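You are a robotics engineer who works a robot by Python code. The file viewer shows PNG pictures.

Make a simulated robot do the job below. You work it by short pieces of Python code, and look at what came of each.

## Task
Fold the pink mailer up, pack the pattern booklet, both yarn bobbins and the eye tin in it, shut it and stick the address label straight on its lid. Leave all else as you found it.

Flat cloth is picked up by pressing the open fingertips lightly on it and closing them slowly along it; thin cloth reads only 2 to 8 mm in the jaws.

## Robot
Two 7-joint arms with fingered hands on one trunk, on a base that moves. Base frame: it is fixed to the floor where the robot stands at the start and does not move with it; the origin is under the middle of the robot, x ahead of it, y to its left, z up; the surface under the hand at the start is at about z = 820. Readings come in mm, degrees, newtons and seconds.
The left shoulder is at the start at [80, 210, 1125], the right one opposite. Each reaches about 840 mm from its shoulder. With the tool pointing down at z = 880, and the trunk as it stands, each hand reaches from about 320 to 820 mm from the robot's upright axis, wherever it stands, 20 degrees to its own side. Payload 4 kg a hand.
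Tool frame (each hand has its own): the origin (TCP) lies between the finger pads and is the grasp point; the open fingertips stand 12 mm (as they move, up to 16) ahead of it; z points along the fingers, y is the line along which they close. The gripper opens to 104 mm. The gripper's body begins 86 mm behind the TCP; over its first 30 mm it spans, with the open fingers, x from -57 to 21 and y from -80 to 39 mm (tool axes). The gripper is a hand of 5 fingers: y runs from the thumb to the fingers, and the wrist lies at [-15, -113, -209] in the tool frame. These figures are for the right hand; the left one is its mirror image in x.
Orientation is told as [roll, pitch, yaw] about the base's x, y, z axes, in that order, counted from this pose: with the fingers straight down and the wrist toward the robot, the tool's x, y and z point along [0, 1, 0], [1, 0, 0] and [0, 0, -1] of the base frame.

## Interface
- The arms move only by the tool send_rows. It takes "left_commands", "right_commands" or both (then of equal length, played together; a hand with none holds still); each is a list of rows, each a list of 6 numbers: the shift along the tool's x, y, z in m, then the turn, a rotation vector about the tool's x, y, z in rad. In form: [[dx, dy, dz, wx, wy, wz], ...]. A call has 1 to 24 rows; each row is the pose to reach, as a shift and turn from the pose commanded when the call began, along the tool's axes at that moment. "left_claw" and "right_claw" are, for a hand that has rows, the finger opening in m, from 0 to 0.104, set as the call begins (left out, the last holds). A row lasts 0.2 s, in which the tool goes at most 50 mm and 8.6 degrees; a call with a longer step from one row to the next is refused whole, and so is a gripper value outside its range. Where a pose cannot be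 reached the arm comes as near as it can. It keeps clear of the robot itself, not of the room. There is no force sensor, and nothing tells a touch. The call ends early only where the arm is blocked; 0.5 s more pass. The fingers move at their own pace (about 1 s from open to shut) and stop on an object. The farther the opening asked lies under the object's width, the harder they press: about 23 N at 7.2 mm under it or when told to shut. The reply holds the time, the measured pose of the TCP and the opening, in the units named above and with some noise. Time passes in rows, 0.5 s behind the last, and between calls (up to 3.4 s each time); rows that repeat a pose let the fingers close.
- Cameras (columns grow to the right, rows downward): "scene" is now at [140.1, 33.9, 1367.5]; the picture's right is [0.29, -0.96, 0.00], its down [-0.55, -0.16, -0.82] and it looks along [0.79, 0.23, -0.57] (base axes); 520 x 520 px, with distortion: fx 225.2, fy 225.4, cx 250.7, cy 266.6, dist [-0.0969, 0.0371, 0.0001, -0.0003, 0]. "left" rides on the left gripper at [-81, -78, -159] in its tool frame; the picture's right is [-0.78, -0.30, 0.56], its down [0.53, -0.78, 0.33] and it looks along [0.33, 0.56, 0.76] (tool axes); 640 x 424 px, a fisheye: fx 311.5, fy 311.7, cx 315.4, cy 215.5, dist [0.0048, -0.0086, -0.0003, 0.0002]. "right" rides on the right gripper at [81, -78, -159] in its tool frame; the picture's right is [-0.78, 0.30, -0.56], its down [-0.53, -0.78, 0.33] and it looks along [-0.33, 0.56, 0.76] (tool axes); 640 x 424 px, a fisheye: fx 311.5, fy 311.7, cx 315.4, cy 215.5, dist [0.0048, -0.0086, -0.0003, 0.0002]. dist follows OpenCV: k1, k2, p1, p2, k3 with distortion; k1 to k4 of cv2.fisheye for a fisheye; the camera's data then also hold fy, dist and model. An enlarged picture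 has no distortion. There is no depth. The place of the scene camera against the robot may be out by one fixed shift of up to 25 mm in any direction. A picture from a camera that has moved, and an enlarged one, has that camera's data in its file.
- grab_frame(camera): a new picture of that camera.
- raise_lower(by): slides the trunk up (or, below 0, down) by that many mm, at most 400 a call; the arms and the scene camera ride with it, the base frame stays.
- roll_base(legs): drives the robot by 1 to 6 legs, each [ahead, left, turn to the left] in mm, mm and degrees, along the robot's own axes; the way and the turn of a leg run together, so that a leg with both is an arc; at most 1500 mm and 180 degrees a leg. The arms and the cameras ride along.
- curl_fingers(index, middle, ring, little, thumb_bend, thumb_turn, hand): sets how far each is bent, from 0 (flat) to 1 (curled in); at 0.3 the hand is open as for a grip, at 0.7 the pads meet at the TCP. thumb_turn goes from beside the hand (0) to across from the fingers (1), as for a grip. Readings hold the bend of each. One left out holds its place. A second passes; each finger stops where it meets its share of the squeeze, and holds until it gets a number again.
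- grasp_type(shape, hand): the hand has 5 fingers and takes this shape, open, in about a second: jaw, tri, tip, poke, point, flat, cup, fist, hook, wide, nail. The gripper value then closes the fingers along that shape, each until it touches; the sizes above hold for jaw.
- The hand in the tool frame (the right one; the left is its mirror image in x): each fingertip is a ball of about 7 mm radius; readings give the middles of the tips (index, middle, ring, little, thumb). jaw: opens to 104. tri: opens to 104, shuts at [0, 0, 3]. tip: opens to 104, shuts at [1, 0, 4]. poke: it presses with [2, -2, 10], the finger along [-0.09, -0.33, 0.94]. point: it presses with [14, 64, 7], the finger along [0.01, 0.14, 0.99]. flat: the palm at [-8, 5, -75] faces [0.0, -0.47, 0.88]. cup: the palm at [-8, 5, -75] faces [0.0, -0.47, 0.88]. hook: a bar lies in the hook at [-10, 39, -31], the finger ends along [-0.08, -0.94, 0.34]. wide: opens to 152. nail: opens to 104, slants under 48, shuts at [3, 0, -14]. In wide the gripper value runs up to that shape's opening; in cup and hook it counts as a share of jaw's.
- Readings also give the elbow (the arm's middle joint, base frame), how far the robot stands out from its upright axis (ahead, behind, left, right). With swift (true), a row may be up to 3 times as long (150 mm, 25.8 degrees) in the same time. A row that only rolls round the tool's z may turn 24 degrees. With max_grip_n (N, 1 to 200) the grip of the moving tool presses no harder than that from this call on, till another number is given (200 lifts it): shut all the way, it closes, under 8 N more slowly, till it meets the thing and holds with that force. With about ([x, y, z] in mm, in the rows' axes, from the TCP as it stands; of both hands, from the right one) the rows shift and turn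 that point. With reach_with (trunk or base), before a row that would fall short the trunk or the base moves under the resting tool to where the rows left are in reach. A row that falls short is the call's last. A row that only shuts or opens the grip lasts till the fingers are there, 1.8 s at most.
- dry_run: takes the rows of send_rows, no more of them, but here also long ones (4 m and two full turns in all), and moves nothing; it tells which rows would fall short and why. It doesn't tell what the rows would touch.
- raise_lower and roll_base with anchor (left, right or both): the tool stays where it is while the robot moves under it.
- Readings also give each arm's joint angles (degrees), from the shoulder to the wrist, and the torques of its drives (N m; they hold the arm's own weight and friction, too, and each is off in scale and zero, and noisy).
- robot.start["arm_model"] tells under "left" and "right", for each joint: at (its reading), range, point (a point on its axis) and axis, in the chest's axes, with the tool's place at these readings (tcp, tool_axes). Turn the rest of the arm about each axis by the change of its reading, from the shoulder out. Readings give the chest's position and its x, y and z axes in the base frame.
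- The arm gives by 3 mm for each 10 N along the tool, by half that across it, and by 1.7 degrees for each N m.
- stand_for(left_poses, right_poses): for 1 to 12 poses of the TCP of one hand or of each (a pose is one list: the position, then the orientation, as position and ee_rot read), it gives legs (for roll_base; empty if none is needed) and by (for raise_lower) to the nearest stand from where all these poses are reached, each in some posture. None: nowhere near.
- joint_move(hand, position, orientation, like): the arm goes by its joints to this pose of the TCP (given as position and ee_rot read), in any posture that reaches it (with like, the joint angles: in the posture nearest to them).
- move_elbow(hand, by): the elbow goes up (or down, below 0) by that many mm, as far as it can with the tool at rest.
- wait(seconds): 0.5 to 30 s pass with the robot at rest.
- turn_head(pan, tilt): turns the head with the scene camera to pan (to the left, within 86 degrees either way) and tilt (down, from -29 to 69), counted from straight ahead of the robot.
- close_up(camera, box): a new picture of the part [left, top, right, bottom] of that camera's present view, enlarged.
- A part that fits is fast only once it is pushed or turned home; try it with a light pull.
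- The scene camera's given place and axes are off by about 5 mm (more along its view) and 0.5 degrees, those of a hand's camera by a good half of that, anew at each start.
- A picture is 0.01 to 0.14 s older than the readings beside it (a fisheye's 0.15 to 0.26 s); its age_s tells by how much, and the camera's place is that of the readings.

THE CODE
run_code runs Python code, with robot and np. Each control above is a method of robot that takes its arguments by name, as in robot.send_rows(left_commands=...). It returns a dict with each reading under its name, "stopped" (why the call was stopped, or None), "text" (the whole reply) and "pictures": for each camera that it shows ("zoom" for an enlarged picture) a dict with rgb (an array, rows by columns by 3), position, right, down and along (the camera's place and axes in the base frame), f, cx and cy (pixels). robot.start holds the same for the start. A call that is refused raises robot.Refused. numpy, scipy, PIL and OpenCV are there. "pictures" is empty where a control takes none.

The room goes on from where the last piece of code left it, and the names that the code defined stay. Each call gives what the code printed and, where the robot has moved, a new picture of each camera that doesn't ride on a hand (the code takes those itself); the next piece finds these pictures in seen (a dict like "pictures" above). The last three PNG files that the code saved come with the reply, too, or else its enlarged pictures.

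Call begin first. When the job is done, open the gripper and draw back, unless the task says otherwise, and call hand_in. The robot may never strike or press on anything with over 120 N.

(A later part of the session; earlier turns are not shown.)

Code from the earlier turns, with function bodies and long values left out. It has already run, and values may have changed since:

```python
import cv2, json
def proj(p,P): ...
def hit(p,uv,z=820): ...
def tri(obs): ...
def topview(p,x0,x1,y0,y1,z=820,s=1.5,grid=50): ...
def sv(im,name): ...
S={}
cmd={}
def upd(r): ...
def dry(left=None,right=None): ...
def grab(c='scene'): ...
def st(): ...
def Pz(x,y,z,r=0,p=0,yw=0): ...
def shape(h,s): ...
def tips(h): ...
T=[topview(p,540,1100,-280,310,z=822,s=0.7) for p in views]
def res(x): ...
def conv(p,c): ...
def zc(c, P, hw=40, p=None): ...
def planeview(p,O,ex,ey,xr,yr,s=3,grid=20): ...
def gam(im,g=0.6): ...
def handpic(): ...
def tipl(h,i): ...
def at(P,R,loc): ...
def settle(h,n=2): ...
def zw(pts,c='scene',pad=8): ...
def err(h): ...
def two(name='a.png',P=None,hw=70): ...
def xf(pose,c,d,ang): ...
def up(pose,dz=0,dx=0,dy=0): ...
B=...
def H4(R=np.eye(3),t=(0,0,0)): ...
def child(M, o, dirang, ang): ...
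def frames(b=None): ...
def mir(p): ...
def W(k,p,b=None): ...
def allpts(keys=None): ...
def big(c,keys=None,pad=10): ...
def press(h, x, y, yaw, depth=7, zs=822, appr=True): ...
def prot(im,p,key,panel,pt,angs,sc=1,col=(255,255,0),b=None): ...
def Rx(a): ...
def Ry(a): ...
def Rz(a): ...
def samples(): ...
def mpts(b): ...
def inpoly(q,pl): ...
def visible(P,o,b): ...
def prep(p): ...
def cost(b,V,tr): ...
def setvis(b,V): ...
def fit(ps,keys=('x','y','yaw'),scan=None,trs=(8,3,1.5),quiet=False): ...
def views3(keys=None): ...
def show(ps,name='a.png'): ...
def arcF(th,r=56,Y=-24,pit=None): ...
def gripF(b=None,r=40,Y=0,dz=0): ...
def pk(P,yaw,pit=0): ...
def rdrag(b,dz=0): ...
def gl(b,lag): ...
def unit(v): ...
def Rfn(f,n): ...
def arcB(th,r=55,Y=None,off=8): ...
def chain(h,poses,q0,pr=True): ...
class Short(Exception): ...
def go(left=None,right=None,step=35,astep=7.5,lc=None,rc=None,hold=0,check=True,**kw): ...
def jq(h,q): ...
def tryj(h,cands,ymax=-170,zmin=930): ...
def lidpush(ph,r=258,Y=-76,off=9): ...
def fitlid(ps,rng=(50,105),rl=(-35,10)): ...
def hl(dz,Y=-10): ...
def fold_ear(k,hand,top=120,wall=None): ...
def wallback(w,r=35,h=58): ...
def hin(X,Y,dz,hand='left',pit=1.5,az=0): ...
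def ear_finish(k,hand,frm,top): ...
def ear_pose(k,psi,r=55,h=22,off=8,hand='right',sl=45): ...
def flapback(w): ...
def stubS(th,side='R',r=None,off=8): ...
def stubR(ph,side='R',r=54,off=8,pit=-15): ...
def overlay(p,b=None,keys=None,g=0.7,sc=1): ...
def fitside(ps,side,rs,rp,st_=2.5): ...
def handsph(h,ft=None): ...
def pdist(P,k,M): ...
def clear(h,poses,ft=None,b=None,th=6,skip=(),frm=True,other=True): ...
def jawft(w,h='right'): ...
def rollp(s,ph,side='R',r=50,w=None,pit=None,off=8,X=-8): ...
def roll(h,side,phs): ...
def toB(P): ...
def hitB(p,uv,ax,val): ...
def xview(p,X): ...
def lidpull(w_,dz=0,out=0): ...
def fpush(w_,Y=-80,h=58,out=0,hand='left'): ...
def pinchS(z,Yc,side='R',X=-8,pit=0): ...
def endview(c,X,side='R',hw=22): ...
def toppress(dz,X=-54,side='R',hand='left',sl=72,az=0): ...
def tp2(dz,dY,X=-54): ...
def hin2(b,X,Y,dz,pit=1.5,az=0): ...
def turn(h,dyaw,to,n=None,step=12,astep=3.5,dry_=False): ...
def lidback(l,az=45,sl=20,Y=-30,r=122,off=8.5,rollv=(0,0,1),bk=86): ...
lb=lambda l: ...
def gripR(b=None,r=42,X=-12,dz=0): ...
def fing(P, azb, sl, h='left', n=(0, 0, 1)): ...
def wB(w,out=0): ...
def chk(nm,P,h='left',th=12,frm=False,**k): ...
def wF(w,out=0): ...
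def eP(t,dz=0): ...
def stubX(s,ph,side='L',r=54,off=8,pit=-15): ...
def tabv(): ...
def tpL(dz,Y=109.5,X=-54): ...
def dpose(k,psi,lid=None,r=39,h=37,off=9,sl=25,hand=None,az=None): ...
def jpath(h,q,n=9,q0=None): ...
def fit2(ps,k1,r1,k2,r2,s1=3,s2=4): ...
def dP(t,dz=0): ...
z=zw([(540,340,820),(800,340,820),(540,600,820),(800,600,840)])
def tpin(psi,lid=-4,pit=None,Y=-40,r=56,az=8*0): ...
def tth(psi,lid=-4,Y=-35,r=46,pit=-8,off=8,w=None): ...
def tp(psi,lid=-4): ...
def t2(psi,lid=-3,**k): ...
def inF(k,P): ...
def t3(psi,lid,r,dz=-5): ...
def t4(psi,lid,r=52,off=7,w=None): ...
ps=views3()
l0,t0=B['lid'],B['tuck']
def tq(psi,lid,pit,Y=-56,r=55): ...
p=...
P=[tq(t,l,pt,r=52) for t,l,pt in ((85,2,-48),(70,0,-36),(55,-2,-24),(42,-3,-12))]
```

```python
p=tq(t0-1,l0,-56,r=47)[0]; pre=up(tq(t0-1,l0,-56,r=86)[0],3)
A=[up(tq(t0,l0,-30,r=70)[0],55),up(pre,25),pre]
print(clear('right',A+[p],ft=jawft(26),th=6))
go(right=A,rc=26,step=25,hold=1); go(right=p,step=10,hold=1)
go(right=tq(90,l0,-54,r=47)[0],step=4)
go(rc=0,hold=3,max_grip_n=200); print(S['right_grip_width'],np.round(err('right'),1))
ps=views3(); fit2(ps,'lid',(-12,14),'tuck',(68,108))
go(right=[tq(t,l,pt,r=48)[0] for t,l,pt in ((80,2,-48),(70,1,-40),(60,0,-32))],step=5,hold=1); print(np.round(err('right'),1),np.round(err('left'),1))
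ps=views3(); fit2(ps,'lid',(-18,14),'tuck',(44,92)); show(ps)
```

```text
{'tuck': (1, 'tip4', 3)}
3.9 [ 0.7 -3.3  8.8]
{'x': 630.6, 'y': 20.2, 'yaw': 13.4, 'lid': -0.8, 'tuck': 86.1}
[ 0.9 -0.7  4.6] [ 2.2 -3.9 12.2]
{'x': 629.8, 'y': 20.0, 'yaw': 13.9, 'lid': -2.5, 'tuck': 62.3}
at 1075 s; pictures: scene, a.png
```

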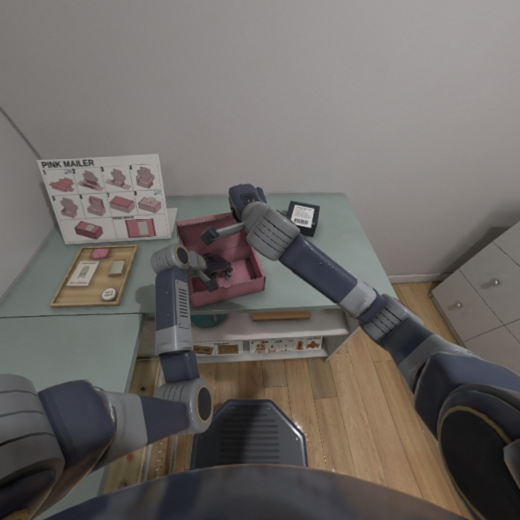

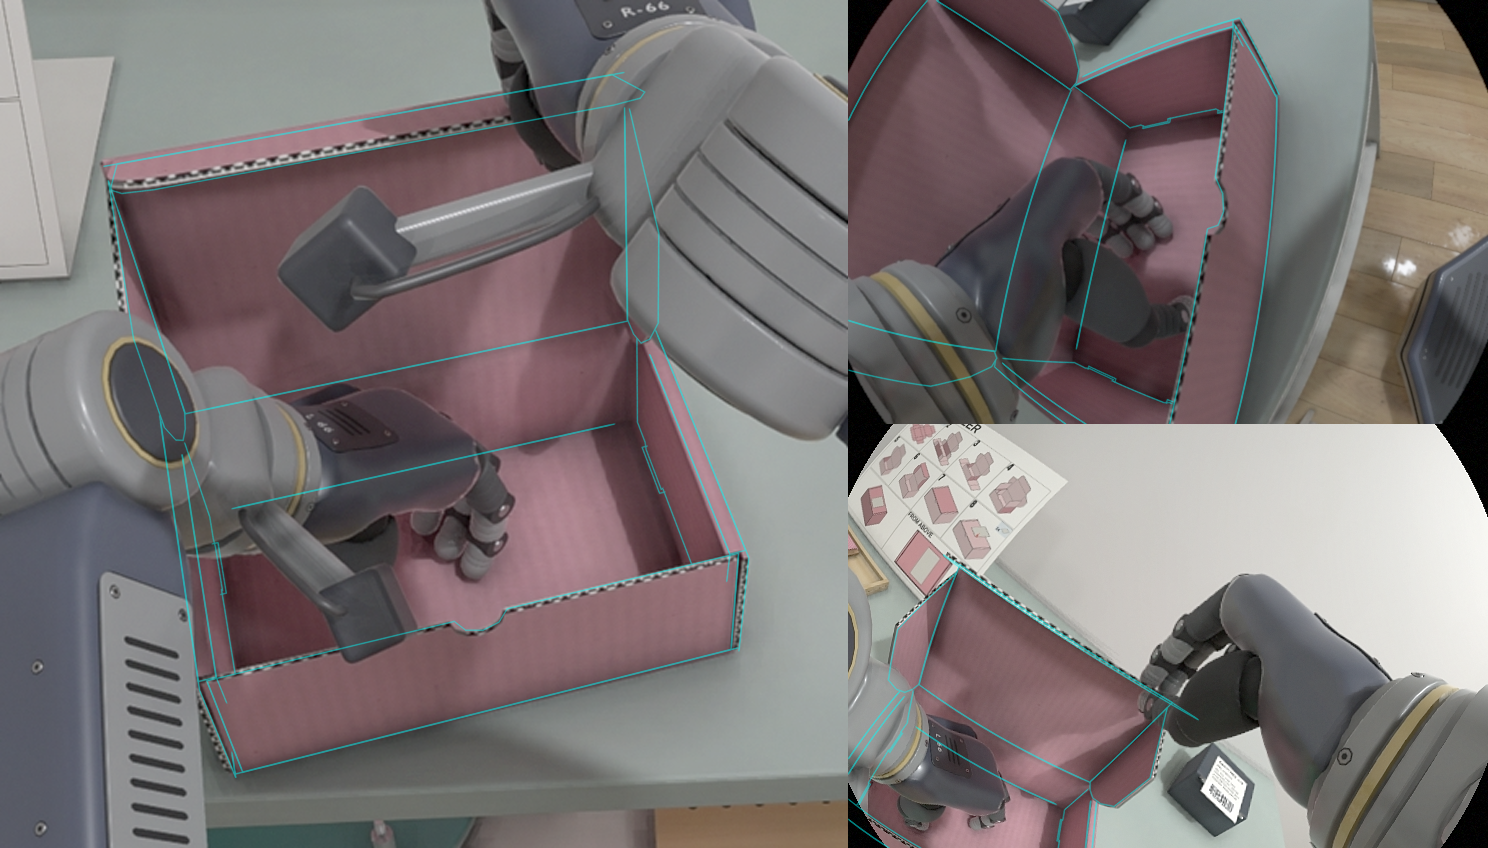

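```python
go(right=[tq(t,l,pt,r=48)[0] for t,l,pt in ((52,-1,-25),(43,-2,-17))],step=4,hold=1); print(np.round(err('right'),1),np.round(err('left'),1))
ps=views3(); fit2(ps,'lid',(-18,14),'tuck',(28,72))
go(right=tq(58,-2,-30,r=50)[0],step=5)
go(rc=36,hold=2)
m=cmd['right']; M=frames({**B,'tuck':60})['tuck']; v=M[:3,0]*40+np.array([0,0,6])
go(right=[(m[0]+v,m[1]),up((m[0]+v,m[1]),30,-20,-10)],step=15,hold=1)
ps=views3(); fit2(ps,'lid',(-16,14),'tuck',(40,96)); show(ps); st()
```

```text
[ 2.4 -1.   2.7] [ 2.2 -3.9 12.2]
{'x': 630.0, 'y': 20.4, 'yaw': 13.6, 'lid': -4.5, 'tuck': 48.3}
{'x': 630.2, 'y': 20.7, 'yaw': 13.6, 'lid': -1.8, 'tuck': 66.2}
left [612.3  35.1 834.2] [  0.   -0.1 -41.9] w 46.4 jaw err [ 2.2 -3.9 12.2] 1.6 q [-42, 23, 50, 89, 10, -79, -49] elb [252.  80. 954.]
right [ 621.5  -45.3 1122.5] [ -0.  -29.8  13.6] w 34.6 jaw err [-0.2 -1.  -0.2] 0.2 q [12, 55, -57, 112, 7, -86, 44] elb [ 392. -333. 1051.]
at 1081 s; pictures: scene, a.png
```

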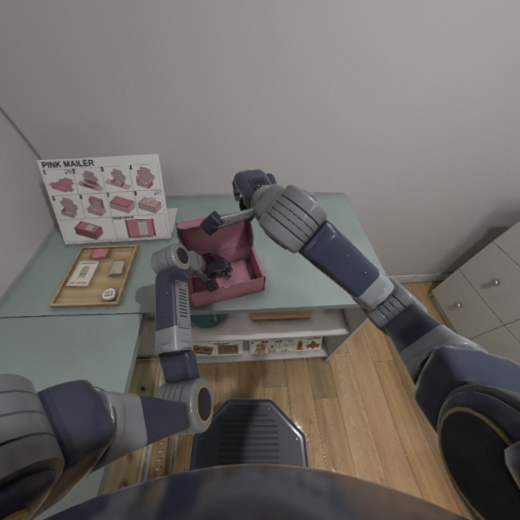

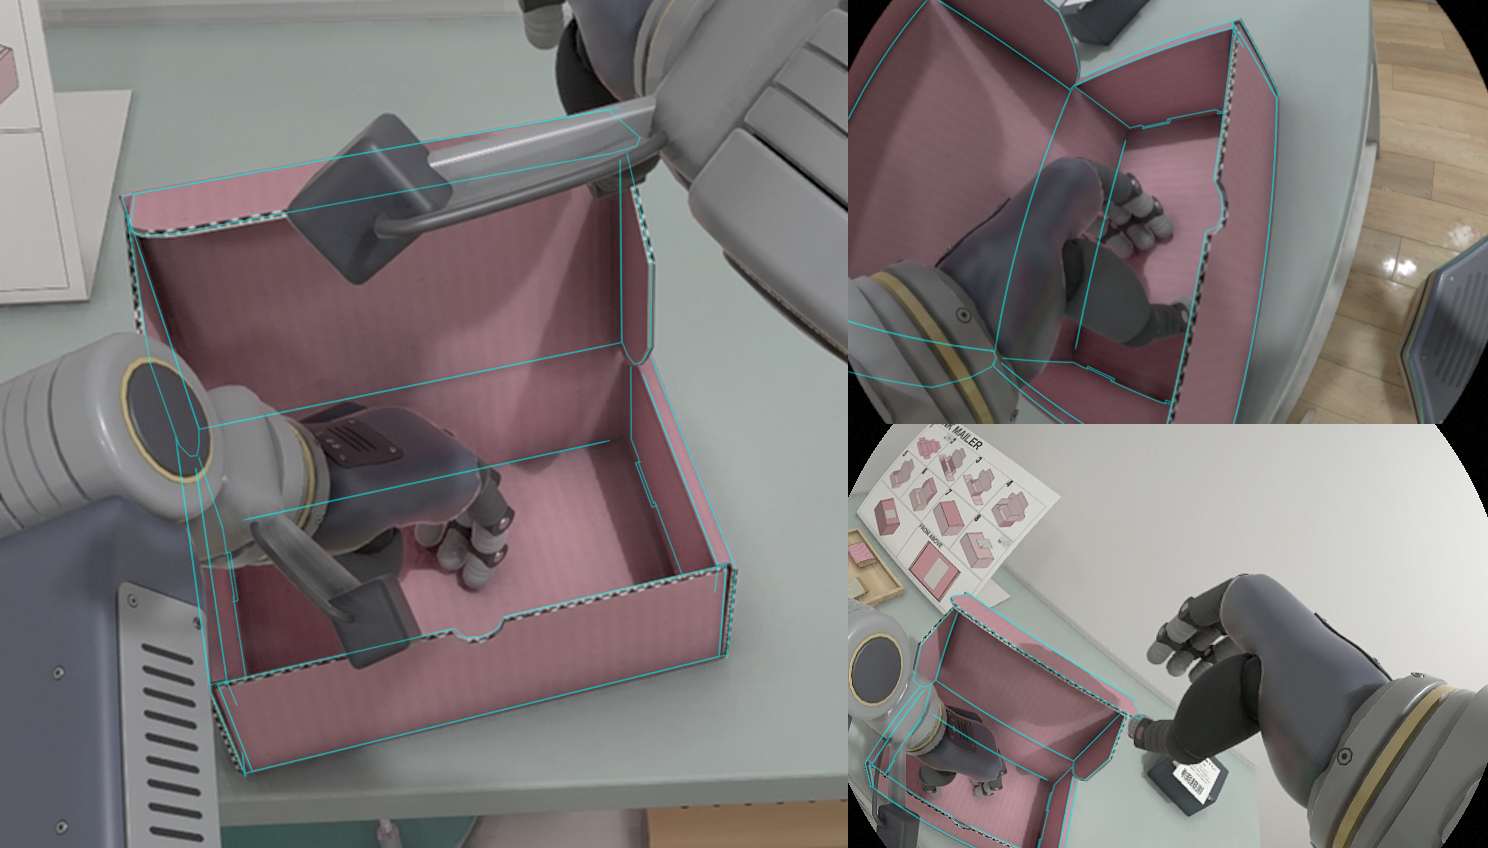

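```python
go(right=[Pz(520,-200,1120,0,-30,14),Pz(480,-330,1060,0,-25,10)],step=45)
az=-55
L=[hin(-17,22,10,az=az),hin(-24,22,60,az=az),hin(-50,28,105,az=az),hin(-120,110,120,az=-35)]
print(clear('left',L,th=8)); go(left=L,step=28)
v=Pz(600,470,960,0,0,0); print(dry(left=[Pz(540,300,970,0,0,-10),v])[:100])
go(left=[Pz(540,300,970,0,0,-10),v],lc=100,step=40,hold=2)
upd(robot.turn_head(pan=25,tilt=50))
TR=[(540,345,820),(800,345,820),(540,590,820),(800,590,840)]
pL=grab('left'); zL=zw(TR,'left',2); st()
sv(np.hstack([gam(zL['rgb'],.8)[:640],gam(topview(zL,540,800,340,600,828,s=640/260,grid=50),.8)[:640]]) if zL['rgb'].shape[0]>=640 else gam(zL['rgb'],.8),'a.png'); sv(pL['rgb'],'b.png')
```

```text
{'base': (-1, 'tip1', 0), 'table': (1, 'tip1', 0)}
every row is in reach
left fingertips at the last pose, as now bent (base frame): [[563.0, 546.0, 95
left [600.7 467.6 960.5] [ 0.1 -0.4 -0.1] w 97.3 jaw err [ 0.7 -2.4  0.5] 0.4 q [20, 53, 51, 79, -6, -97, -63] elb [ 414.  218. 1046.]
right [ 481.2 -331.6 1060.8] [  0.3 -24.8   9.9] w 34.6 jaw err [ 1.2 -1.6  0.8] 0.3 q [89, 18, -51, 137, 53, -88, -16] elb [ 152. -334.  946.]
at 1091 s; pictures: scene, a.png, b.png
```

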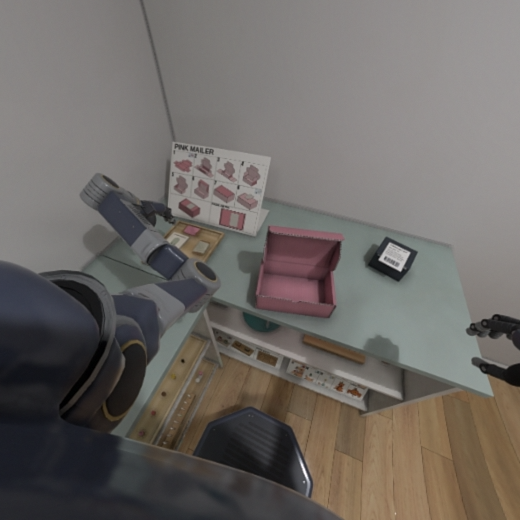

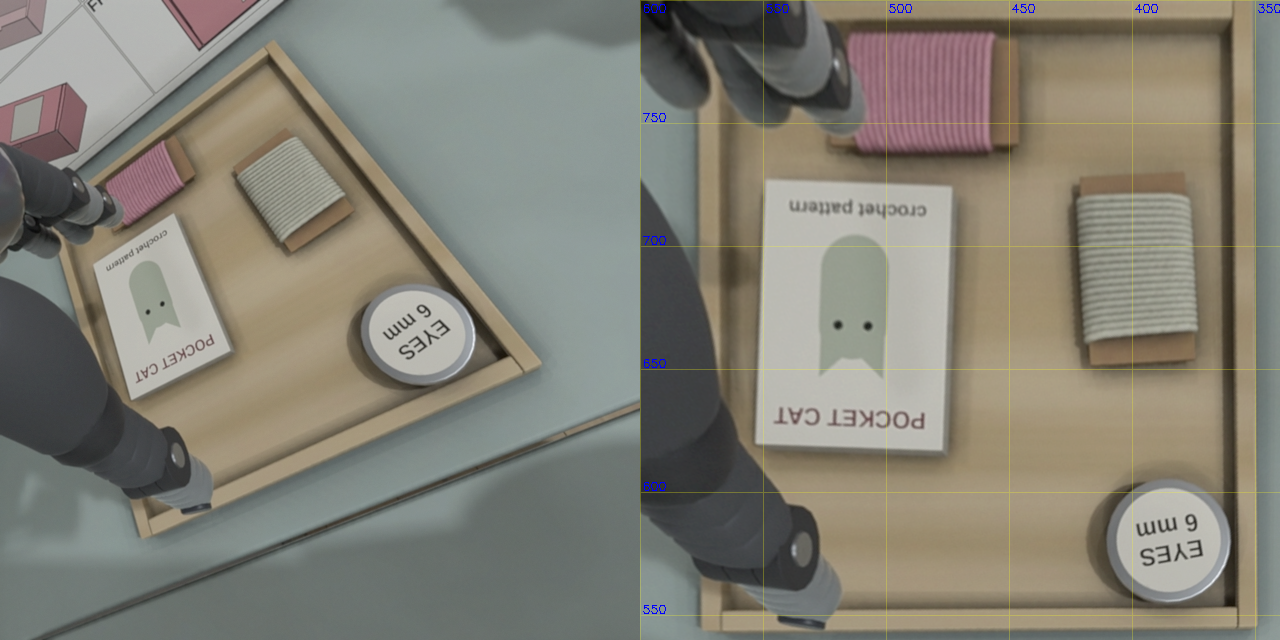

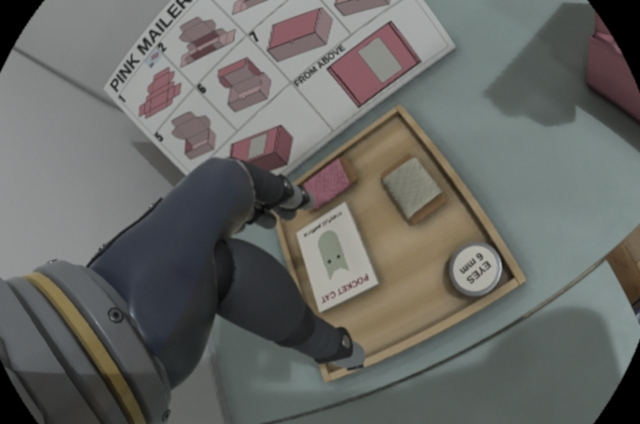

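```python
v2=Pz(710,570,965,0,0,0); print(dry(left=[v2])[:100])
go(left=v2,step=40,hold=3)
zL2=zw(TR,'left',2)
sv(np.hstack([gam(topview(zL,540,800,340,600,828,s=2.8,grid=50),.8),gam(topview(zL2,540,800,340,600,828,s=2.8,grid=50),.8)]),'a.png')
print(np.round(zL['position']),np.round(zL2['position']))
# height by photo-consistency
def ncc(c,hx,hy,zs):
    out=[]
    for z_ in zs:
        a=topview(zL,c[0]-hx,c[0]+hx,c[1]-hy,c[1]+hy,z_,s=3,grid=0).astype(float).mean(2); b=topview(zL2,c[0]-hx,c[0]+hx,c[1]-hy,c[1]+hy,z_,s=3,grid=0).astype(float).mean(2)
        a-=a.mean(); b-=b.mean(); out.append((a*b).sum()/np.sqrt((a*a).sum()*(b*b).sum()))
    i=int(np.argmax(out)); return zs[i],round(out[i],2)
zs=np.arange(820,856,0.5)
for n,c,hx,hy in (('book',(650,512),35,34),('tin',(578,386),17,17),('beige',(690,398),36,24),('pink',(762,475),22,28),('rimnear',(548,460),8,60),('rimright',(640,354),40,8)):
    print(n,ncc(c,hx,hy,zs))
```

```text
every row is in reach
left fingertips at the last pose, as now bent (base frame): [[681.0, 663.0, 96
[ 519.  385. 1121.] [ 631.  485. 1126.]
book (np.float64(834.0), np.float64(0.65))
tin (np.float64(843.0), np.float64(0.45))
beige (np.float64(837.0), np.float64(0.84))
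pink (np.float64(836.0), np.float64(0.77))
rimnear (np.float64(834.5), np.float64(0.82))
rimright (np.float64(843.5), np.float64(0.97))
at 1092 s; pictures: scene, a.png
```

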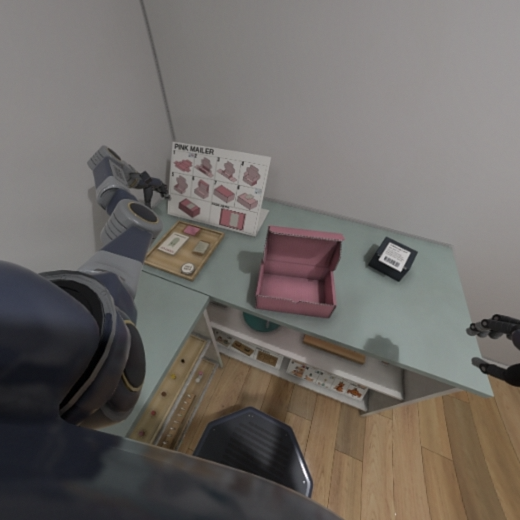

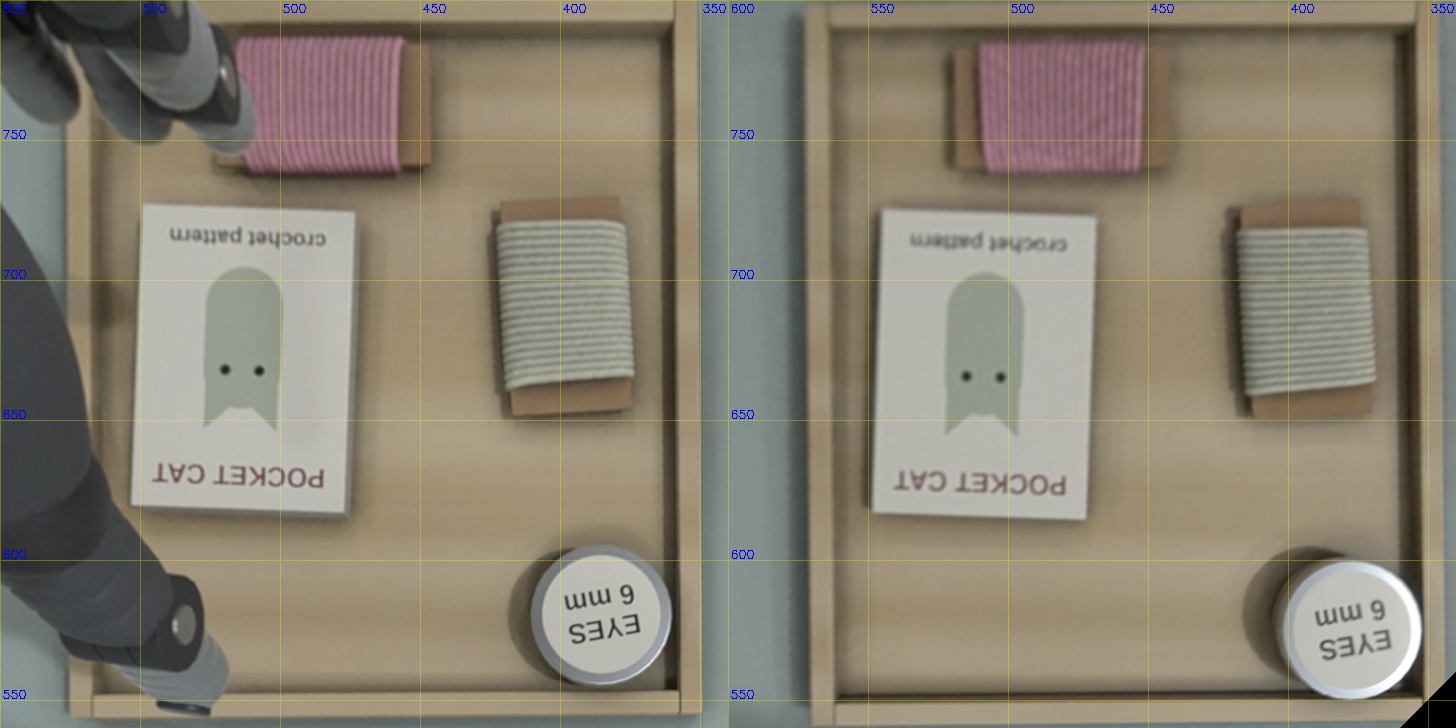

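```python
def tv(u,v): return np.array([800-v/2.8,600-u/2.8,828.])
def t2v(a,b):
    return tri([(zL,proj(zL,tv(*a))),(zL2,proj(zL2,tv(b[0]-728,b[1])))])
D={'bookTL':((143,204),(881,209)),'bookTR':((355,212),(1097,216)),'bookBL':((132,505),(874,512)),'bookBR':((345,512),(1086,519)),
'tin':((601,615),(1352,630)),'beyTL':((497,222),(1238,230)),'beyTR':((626,221),(1367,229)),'beyBL':((507,387),(1248,394)),'beyBR':((634,376),(1376,381)),
'becTL':((500,202),(1241,204)),'becTR':((619,196),(1360,199)),'becBL':((512,414),(1253,417)),'becBR':((631,409),(1372,412)),
'pkTR':((402,38),(1144,43)),'pkBR':((399,171),(1141,171)),'pkcTR':((430,43),(1171,46)),'pkcBR':((430,163),(1171,166)),'pkcBL':((213,164),(953,165)),
'rimNL':((71,716),(812,724)),'floorFR':((657,37),(1398,35)),'rimFRin':((675,20),(1417,22))}
for k,(a,b) in D.items():
    X,e=t2v(a,b); print(k,np.round(X,1),e)
```

```text
bookTL [722.6 544.5 835.1] [0.7, 0.7]
bookTR [719.2 469.7 836.9] [1.3, 1.3]
bookBL [616.9 546.6 837.6] [1.0, 1.0]
bookBR [614.6 473.2 837.4] [0.9, 0.9]
tin [577.5 384.5 845.6] [1.2, 1.2]
beyTL [714.4 420.7 838.1] [0.7, 0.7]
beyTR [714.7 376.2 838.1] [0.7, 0.7]
beyBL [657.8 417.2 837.5] [0.9, 0.9]
beyBR [662.1 373.1 837. ] [1.2, 1.2]
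becTL [723.7 419.6 835.6] [1.4, 1.4]
becTR [725.4 378.3 835.9] [1.2, 1.2]
becBL [649.7 415.4 835.6] [1.3, 1.3]
becBR [651.5 374.  835.6] [1.3, 1.3]
pkTR [778.7 453.4 837.7] [1.2, 1.2]
pkBR [735.  454.6 835.3] [1.8, 1.8]
pkcTR [778.3 443.9 836.4] [1.3, 1.3]
pkcBR [736.8 443.9 836.1] [1.3, 1.3]
pkcBL [737.6 519.9 834.5] [1.4, 1.4]
rimNL [543.9 567.8 837.7] [0.7, 0.7]
floorFR [782.9 364.7 834.2] [1.6, 1.6]
rimFRin [786.5 358.8 836.4] [1.4, 1.4]
at 1092 s; pictures: none, as the robot has not moved
```

```python
def hp(x,y,z,yaw,pit=1.0): return Pz(x,y,z,0,pit,yaw)
g=hp(665,505,862,-91.5)
A=[Pz(650,520,940,0,0,-50),up(g,40),g]
print(dry(left=A+[up(g,-27)])[:200])
go(left=A,lc=84,step=30,hold=2); st(); print(np.round(tips('left'),1).tolist())
def mark(p,pts,col=(0,255,255),r=3,g=.8):
    im=gam(p['rgb'],g).copy()
    for P in pts:
        u=proj(p,np.array(P,float)); cv2.circle(im,(int(round(u[0])),int(round(u[1]))),r,col,1,cv2.LINE_AA)
    return im
z=zc('left',(665,520,835),90); T=tips('left')
sv(np.hstack([mark(z,[T[4],T[0],np.r_[T[4][:2],835],np.r_[T[0][:2],835],(616.9,546.6,835),(722.6,544.5,835),(614.6,473.2,835),(719.2,469.7,835)]),gam(topview(z,590,750,430,590,835,s=4,grid=20),.8)]),'a.png')
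```

```text
left hand would fall short: row 1, 2, 3, 4 (row 1: joint 4 at its end (1 is at the shoulder); short by 21.0 mm and 14.0 degrees; no clear posture reaches the last pose from here; it does with the base
Traceback (most recent call last):
  File "code180", line 6, in <module>
    go(left=A,lc=84,step=30,hold=2); st(); print(np.round(tips('left'),1).tolist())
    ~~^^^^^^^^^^^^^^^^^^^^^^^^^^^^^
  File "code51", line 17, in go
    if 'fall short' in t: raise Short(t[:500])
                          ^^^^^^^^^^^^^^^^^^^^
Short: left hand would fall short: row 6, 7, 8, 9, 10, 11, 12, 13, 14, 15, 16, 17 (row 6: joint 4 at its end (1 is at the shoulder); short by 10.0 mm and 7.0 degrees; no clear posture reaches the last pose from here; it does with the base 141.0 mm ahead and 141.0 to the left; with reach_with the robot looks for a place from which the rows are in reach)
left fingertips at the last pose, as now bent (base frame): [[590.0, 536.0, 857.0], [608.0, 536.0, 858.0], [625.0, 536.0, 861.0], [639.0, 540.0, 881.0],
at 1092 s; pictures: scene
```

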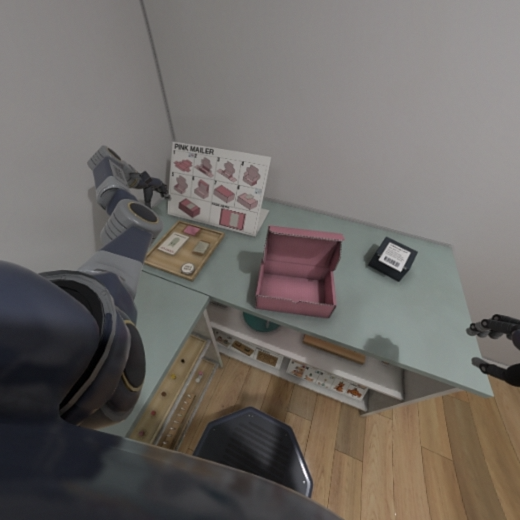

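```python
g=hp(672,503,862,88.5)
A=[Pz(650,500,950,0,0,40),up(g,50),g]
print(dry(left=A+[up(g,-27)])[:300])
print(dry(left=A[:2]+[hp(757,482,900,90),hp(757,482,835,90)])[:300])
zs_=zw([(828,237,820),(900,237,1150),(828,640,820),(900,640,1150)],'scene',10); zr=zw([(828,237,820),(900,237,1150),(828,640,820),(900,640,1150)],'right',10)
sv(np.hstack([gam(zs_['rgb'],.8),cv2.resize(gam(zr['rgb'],.8),(int(zr['rgb'].shape[1]*zs_['rgb'].shape[0]/zr['rgb'].shape[0]),zs_['rgb'].shape[0]))]),'a.png'); print(zs_['rgb'].shape,zr['rgb'].shape)
```

```text
every row is in reach
left fingertips at the last pose, as now bent (base frame): [[598.0, 645.0, 830.0], [581.0, 645.0, 830.0], [564.0, 645.0, 833.0], [549.0, 641.0, 853.0], [604.0, 533.0, 834.0]]
left hand would fall short: row 3, 4 (row 3: joint 4 at its end (1 is at the shoulder); short by 4.0 mm and 0.0 degrees; the last pose is in reach with the trunk moved by -100.0 mm; with reach_with the robot looks for a place from which the rows are in reach)
left fingertips at the last pose, as now
(520, 520, 3) (640, 640, 3)
at 1092 s; pictures: scene, a.png
```

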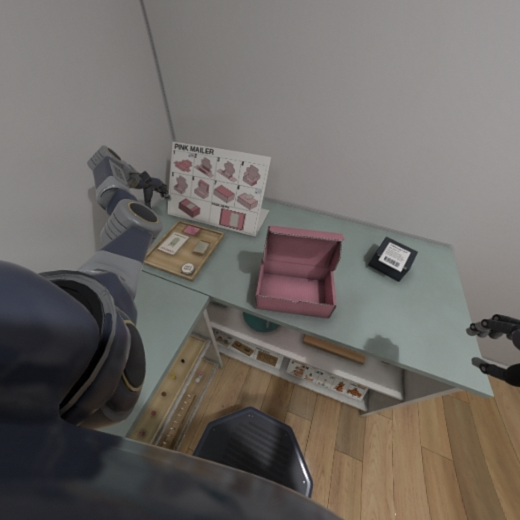

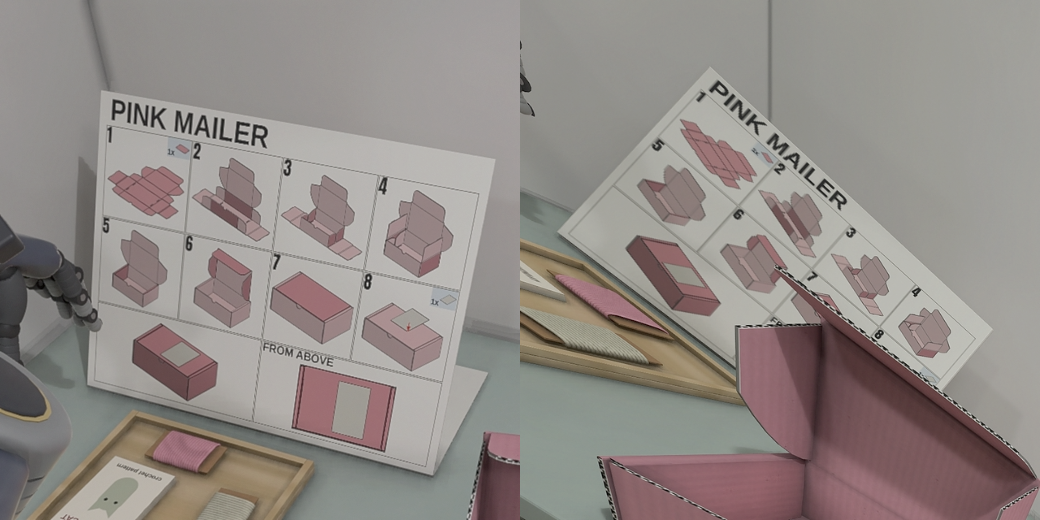

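```python
k=640/520
for n,a,b in (('TL',(102,90),(711,66)),('TR',(495,159),(993,328)),('BL',(87,386),(557,234))):
    X,e=tri([(zs_,a),(zr,((b[0]-520)*k,b[1]*k))]); print(n,np.round(X),e)
print('BR',np.round(hit(zs_,(433,476),822)))
go(left=A,lc=86,step=30,hold=2); st(); print(np.round(tips('left'),1).tolist())
def mark(p,pts,col=(0,255,255),r=3,g=.8):
    im=gam(p['rgb'],g).copy()
    for P in pts:
        u=proj(p,np.array(P,float)); cv2.circle(im,(int(round(u[0])),int(round(u[1]))),r,col,1,cv2.LINE_AA)
    return im
z=zc('left',(665,520,835),100); T=tips('left')
sv(np.hstack([mark(z,[T[4],T[0],np.r_[T[4][:2],835],np.r_[T[0][:2],835],(616.9,546.6,835),(722.6,544.5,835),(614.6,473.2,835),(719.2,469.7,835)]),gam(topview(z,590,750,430,590,835,s=4,grid=20),.8)]),'a.png')
```

```text
TL [ 969.  654. 1087.] [1.2, 1.2]
TR [ 983.  238. 1086.] [1.5, 1.5]
BL [821. 655. 823.] [0.4, 0.4]
BR [835. 235. 822.]
left [672.7 501.1 864. ] [-0.3  1.  88.2] w 87.0 jaw err [ 0.7 -1.9  2. ] 0.4 q [12, 56, 45, 45, -64, -68, 54] elb [ 429.  192. 1055.]
right [ 481.2 -331.7 1060.8] [  0.3 -24.8   9.9] w 34.6 jaw err [ 1.2 -1.7  0.8] 0.3 q [90, 18, -51, 137, 53, -88, -17] elb [ 148. -331.  946.]
[[680.0, 551.2, 859.2], [662.8, 551.0, 859.0], [645.8, 553.1, 861.6], [631.5, 552.6, 877.0], [671.2, 450.0, 861.9]]
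at 1096 s; pictures: scene, a.png
```

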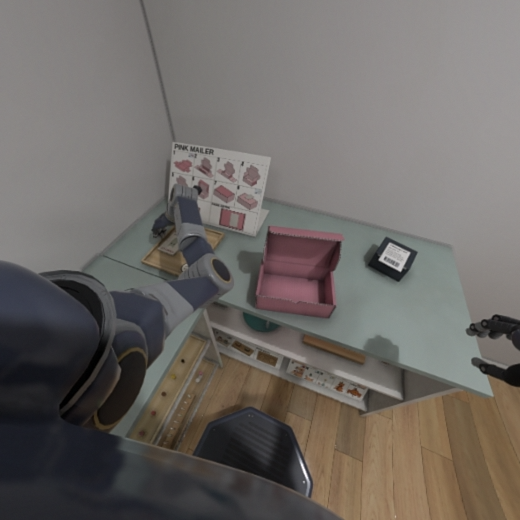

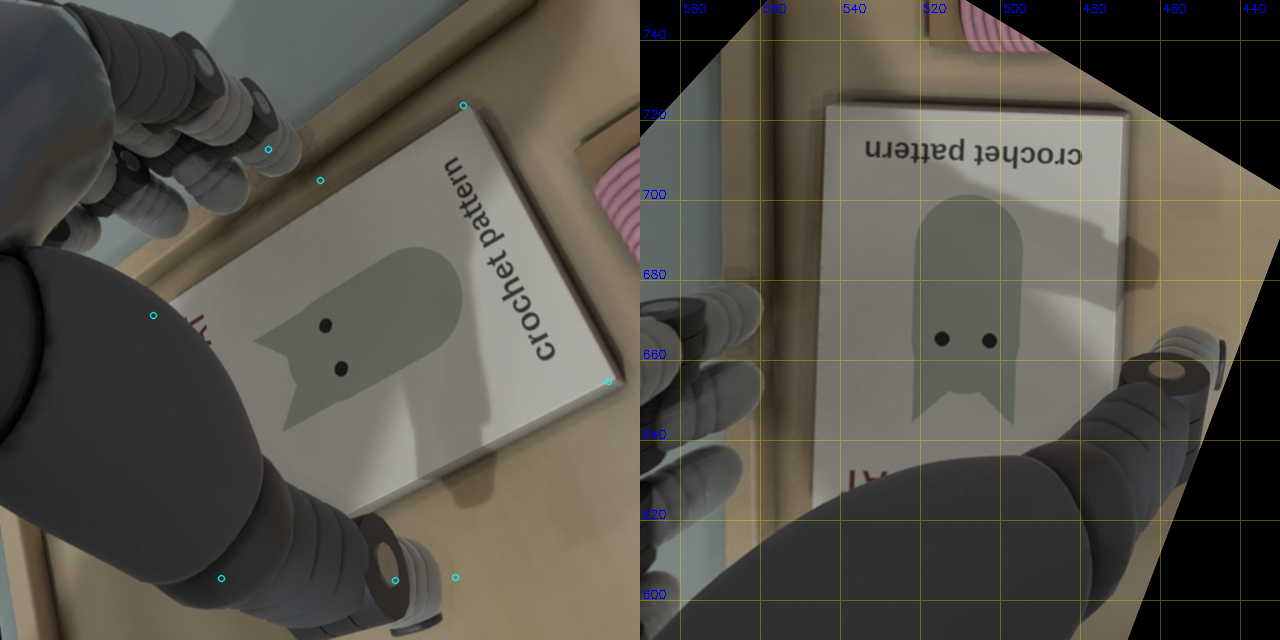

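```python
for z_ in (845,840,836,833):
    go(left=hp(672,504.2,z_,88.5),step=8,hold=1); print(z_,np.round(err('left'),1),np.round(tips('left')[[0,1,4]],1).tolist())
z=zc('left',(665,520,835),100); sv(np.hstack([gam(z['rgb'],.7),gam(topview(z,590,750,430,590,835,s=4,grid=20),.8)]),'a.png')
```

```text
845 [ 1.9 -2.4 -0.4] [[681.2, 551.9, 839.7], [664.0, 551.8, 839.6], [672.4, 450.8, 842.5]]
840 [ 2.1 -1.3  0.9] [[681.4, 553.0, 836.1], [664.2, 552.8, 836.0], [672.7, 451.9, 838.7]]
836 [ 3.  -1.8  2.8] [[682.3, 552.6, 834.4], [665.8, 552.0, 834.8], [673.5, 451.4, 836.2]]
833 [ 2.3 -3.5  5.7] [[681.7, 550.9, 834.7], [665.7, 550.8, 834.3], [672.8, 449.7, 835.7]]
at 1099 s; pictures: scene, a.png
```

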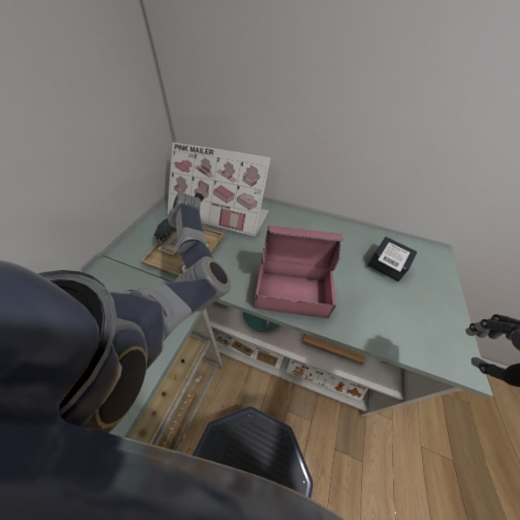

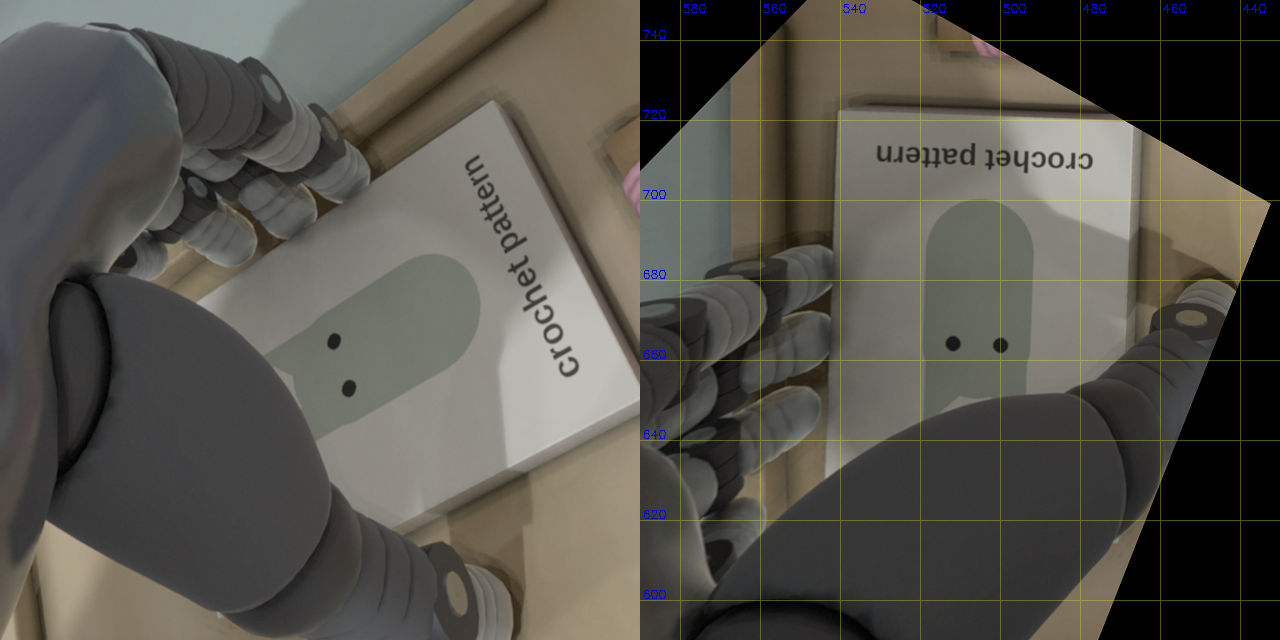

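```python
go(left=hp(672,504,835.5,88.5,0),step=8,hold=1)
go(lc=0,hold=5,max_grip_n=10); print(S['left_grip_width'],np.round(err('left'),1),np.round(tips('left'),1).tolist())
go(left=up(cmd['left'],25),step=6,hold=2); print(S['left_grip_width'])
z=zc('left',(665,505,850),110); z2=zc('scene',(665,505,850),28); sv(np.hstack([gam(z['rgb'],.7),cv2.resize(gam(z2['rgb'],.7),(640,640))]),'a.png')
```

```text
73.4 [ 2.  -1.7  2. ] [[680.9, 543.9, 833.5], [664.6, 544.2, 835.1], [647.7, 544.6, 837.7], [632.4, 532.0, 849.3], [672.4, 455.4, 834.0]]
27.7
at 1104 s; pictures: scene, a.png
```

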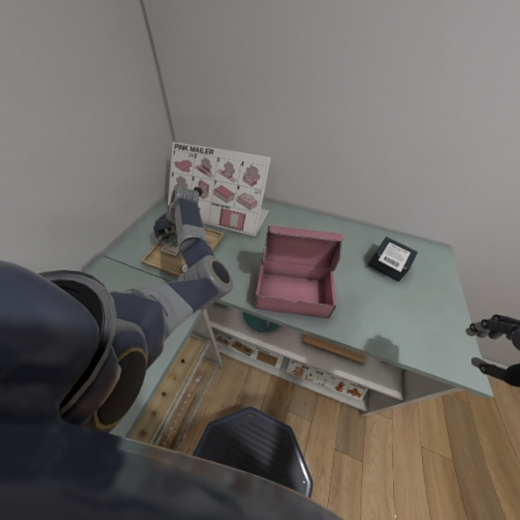

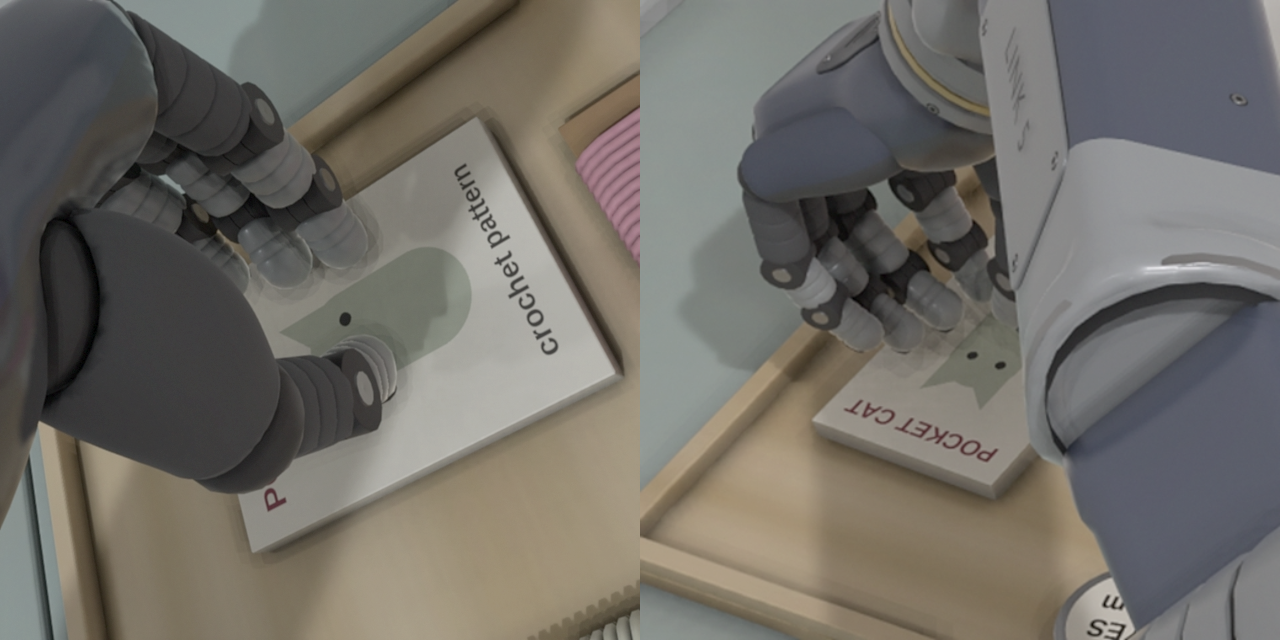

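```python
go(left=up(cmd['left'],10),lc=90,step=10,hold=4)
z=zc('left',(680,490,832),80)
a=gam(topview(z,600,740,440,580,834,s=4.5,grid=20),.8)
zc_=zc('left',(721,465,831),27)
sv(np.hstack([a[:630],gam(zc_['rgb'],.7)[:630]]),'a.png'); print(np.round(z['position']))
```

```text
[ 754.  419. 1034.]
at 1105 s; pictures: scene, a.png
```

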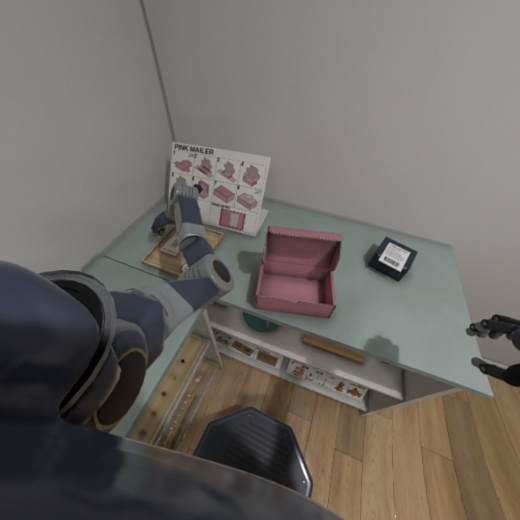

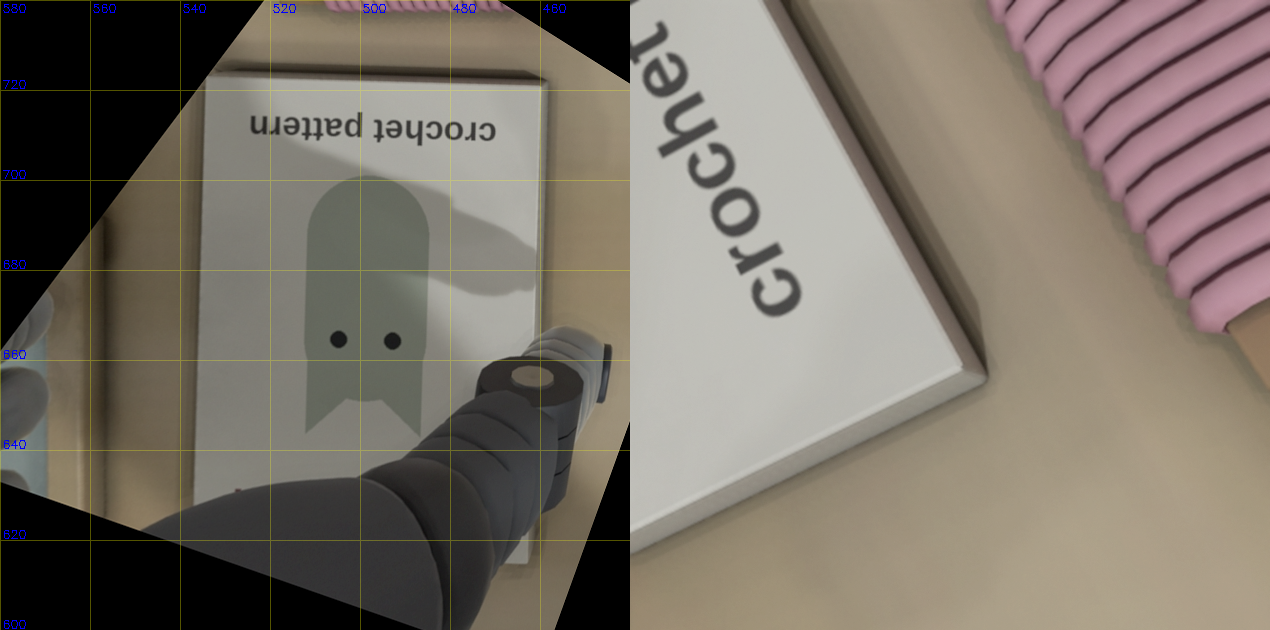

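```python
T0=hit(zc_,(332,368),834); print(T0)
for z_ in (824,825,826,827,828): print(z_,np.round(hit(zc_,(357,379),z_)-T0,2))
shape('left','tri'); go(lc=84,hold=3); print(np.round(S['left_fingertips'],1).tolist())
go(lc=74,hold=3); print(np.round(S['left_fingertips'],1).tolist())
a=gam(zc('left',tips('left')[0],40)['rgb'],.7); b_=gam(zc('left',tips('left')[4],40)['rgb'],.7)
shape('left','nail'); go(lc=74,hold=3); print(np.round(S['left_fingertips'],1).tolist())
c_=gam(zc('left',tips('left')[0],40)['rgb'],.7); d_=gam(zc('left',tips('left')[4],40)['rgb'],.7)
sv(np.vstack([np.hstack([a,b_]),np.hstack([c_,d_])]),'a.png')
```

```text
[720.88326552 459.84472243 834.        ]
824 [ -0.35   0.41 -10.  ]
825 [-0.19  0.21 -9.  ]
826 [-0.03  0.01 -8.  ]
827 [ 0.13 -0.19 -7.  ]
828 [ 0.29 -0.38 -6.  ]
[[-9.7, 49.1, 4.4], [9.2, 48.6, 4.1], [25.0, -6.8, -55.0], [35.9, -7.4, -62.2], [-0.6, -50.3, 2.8]]
[[-8.6, 43.8, 4.2], [9.2, 44.2, 3.0], [25.0, -6.8, -55.0], [35.9, -7.4, -62.2], [-0.1, -44.0, 3.1]]
[[0.0, 43.9, 3.6], [9.6, -4.1, -46.3], [25.0, -6.8, -55.0], [35.9, -7.4, -62.2], [0.0, -45.3, 3.3]]
at 1112 s; pictures: scene, a.png
```

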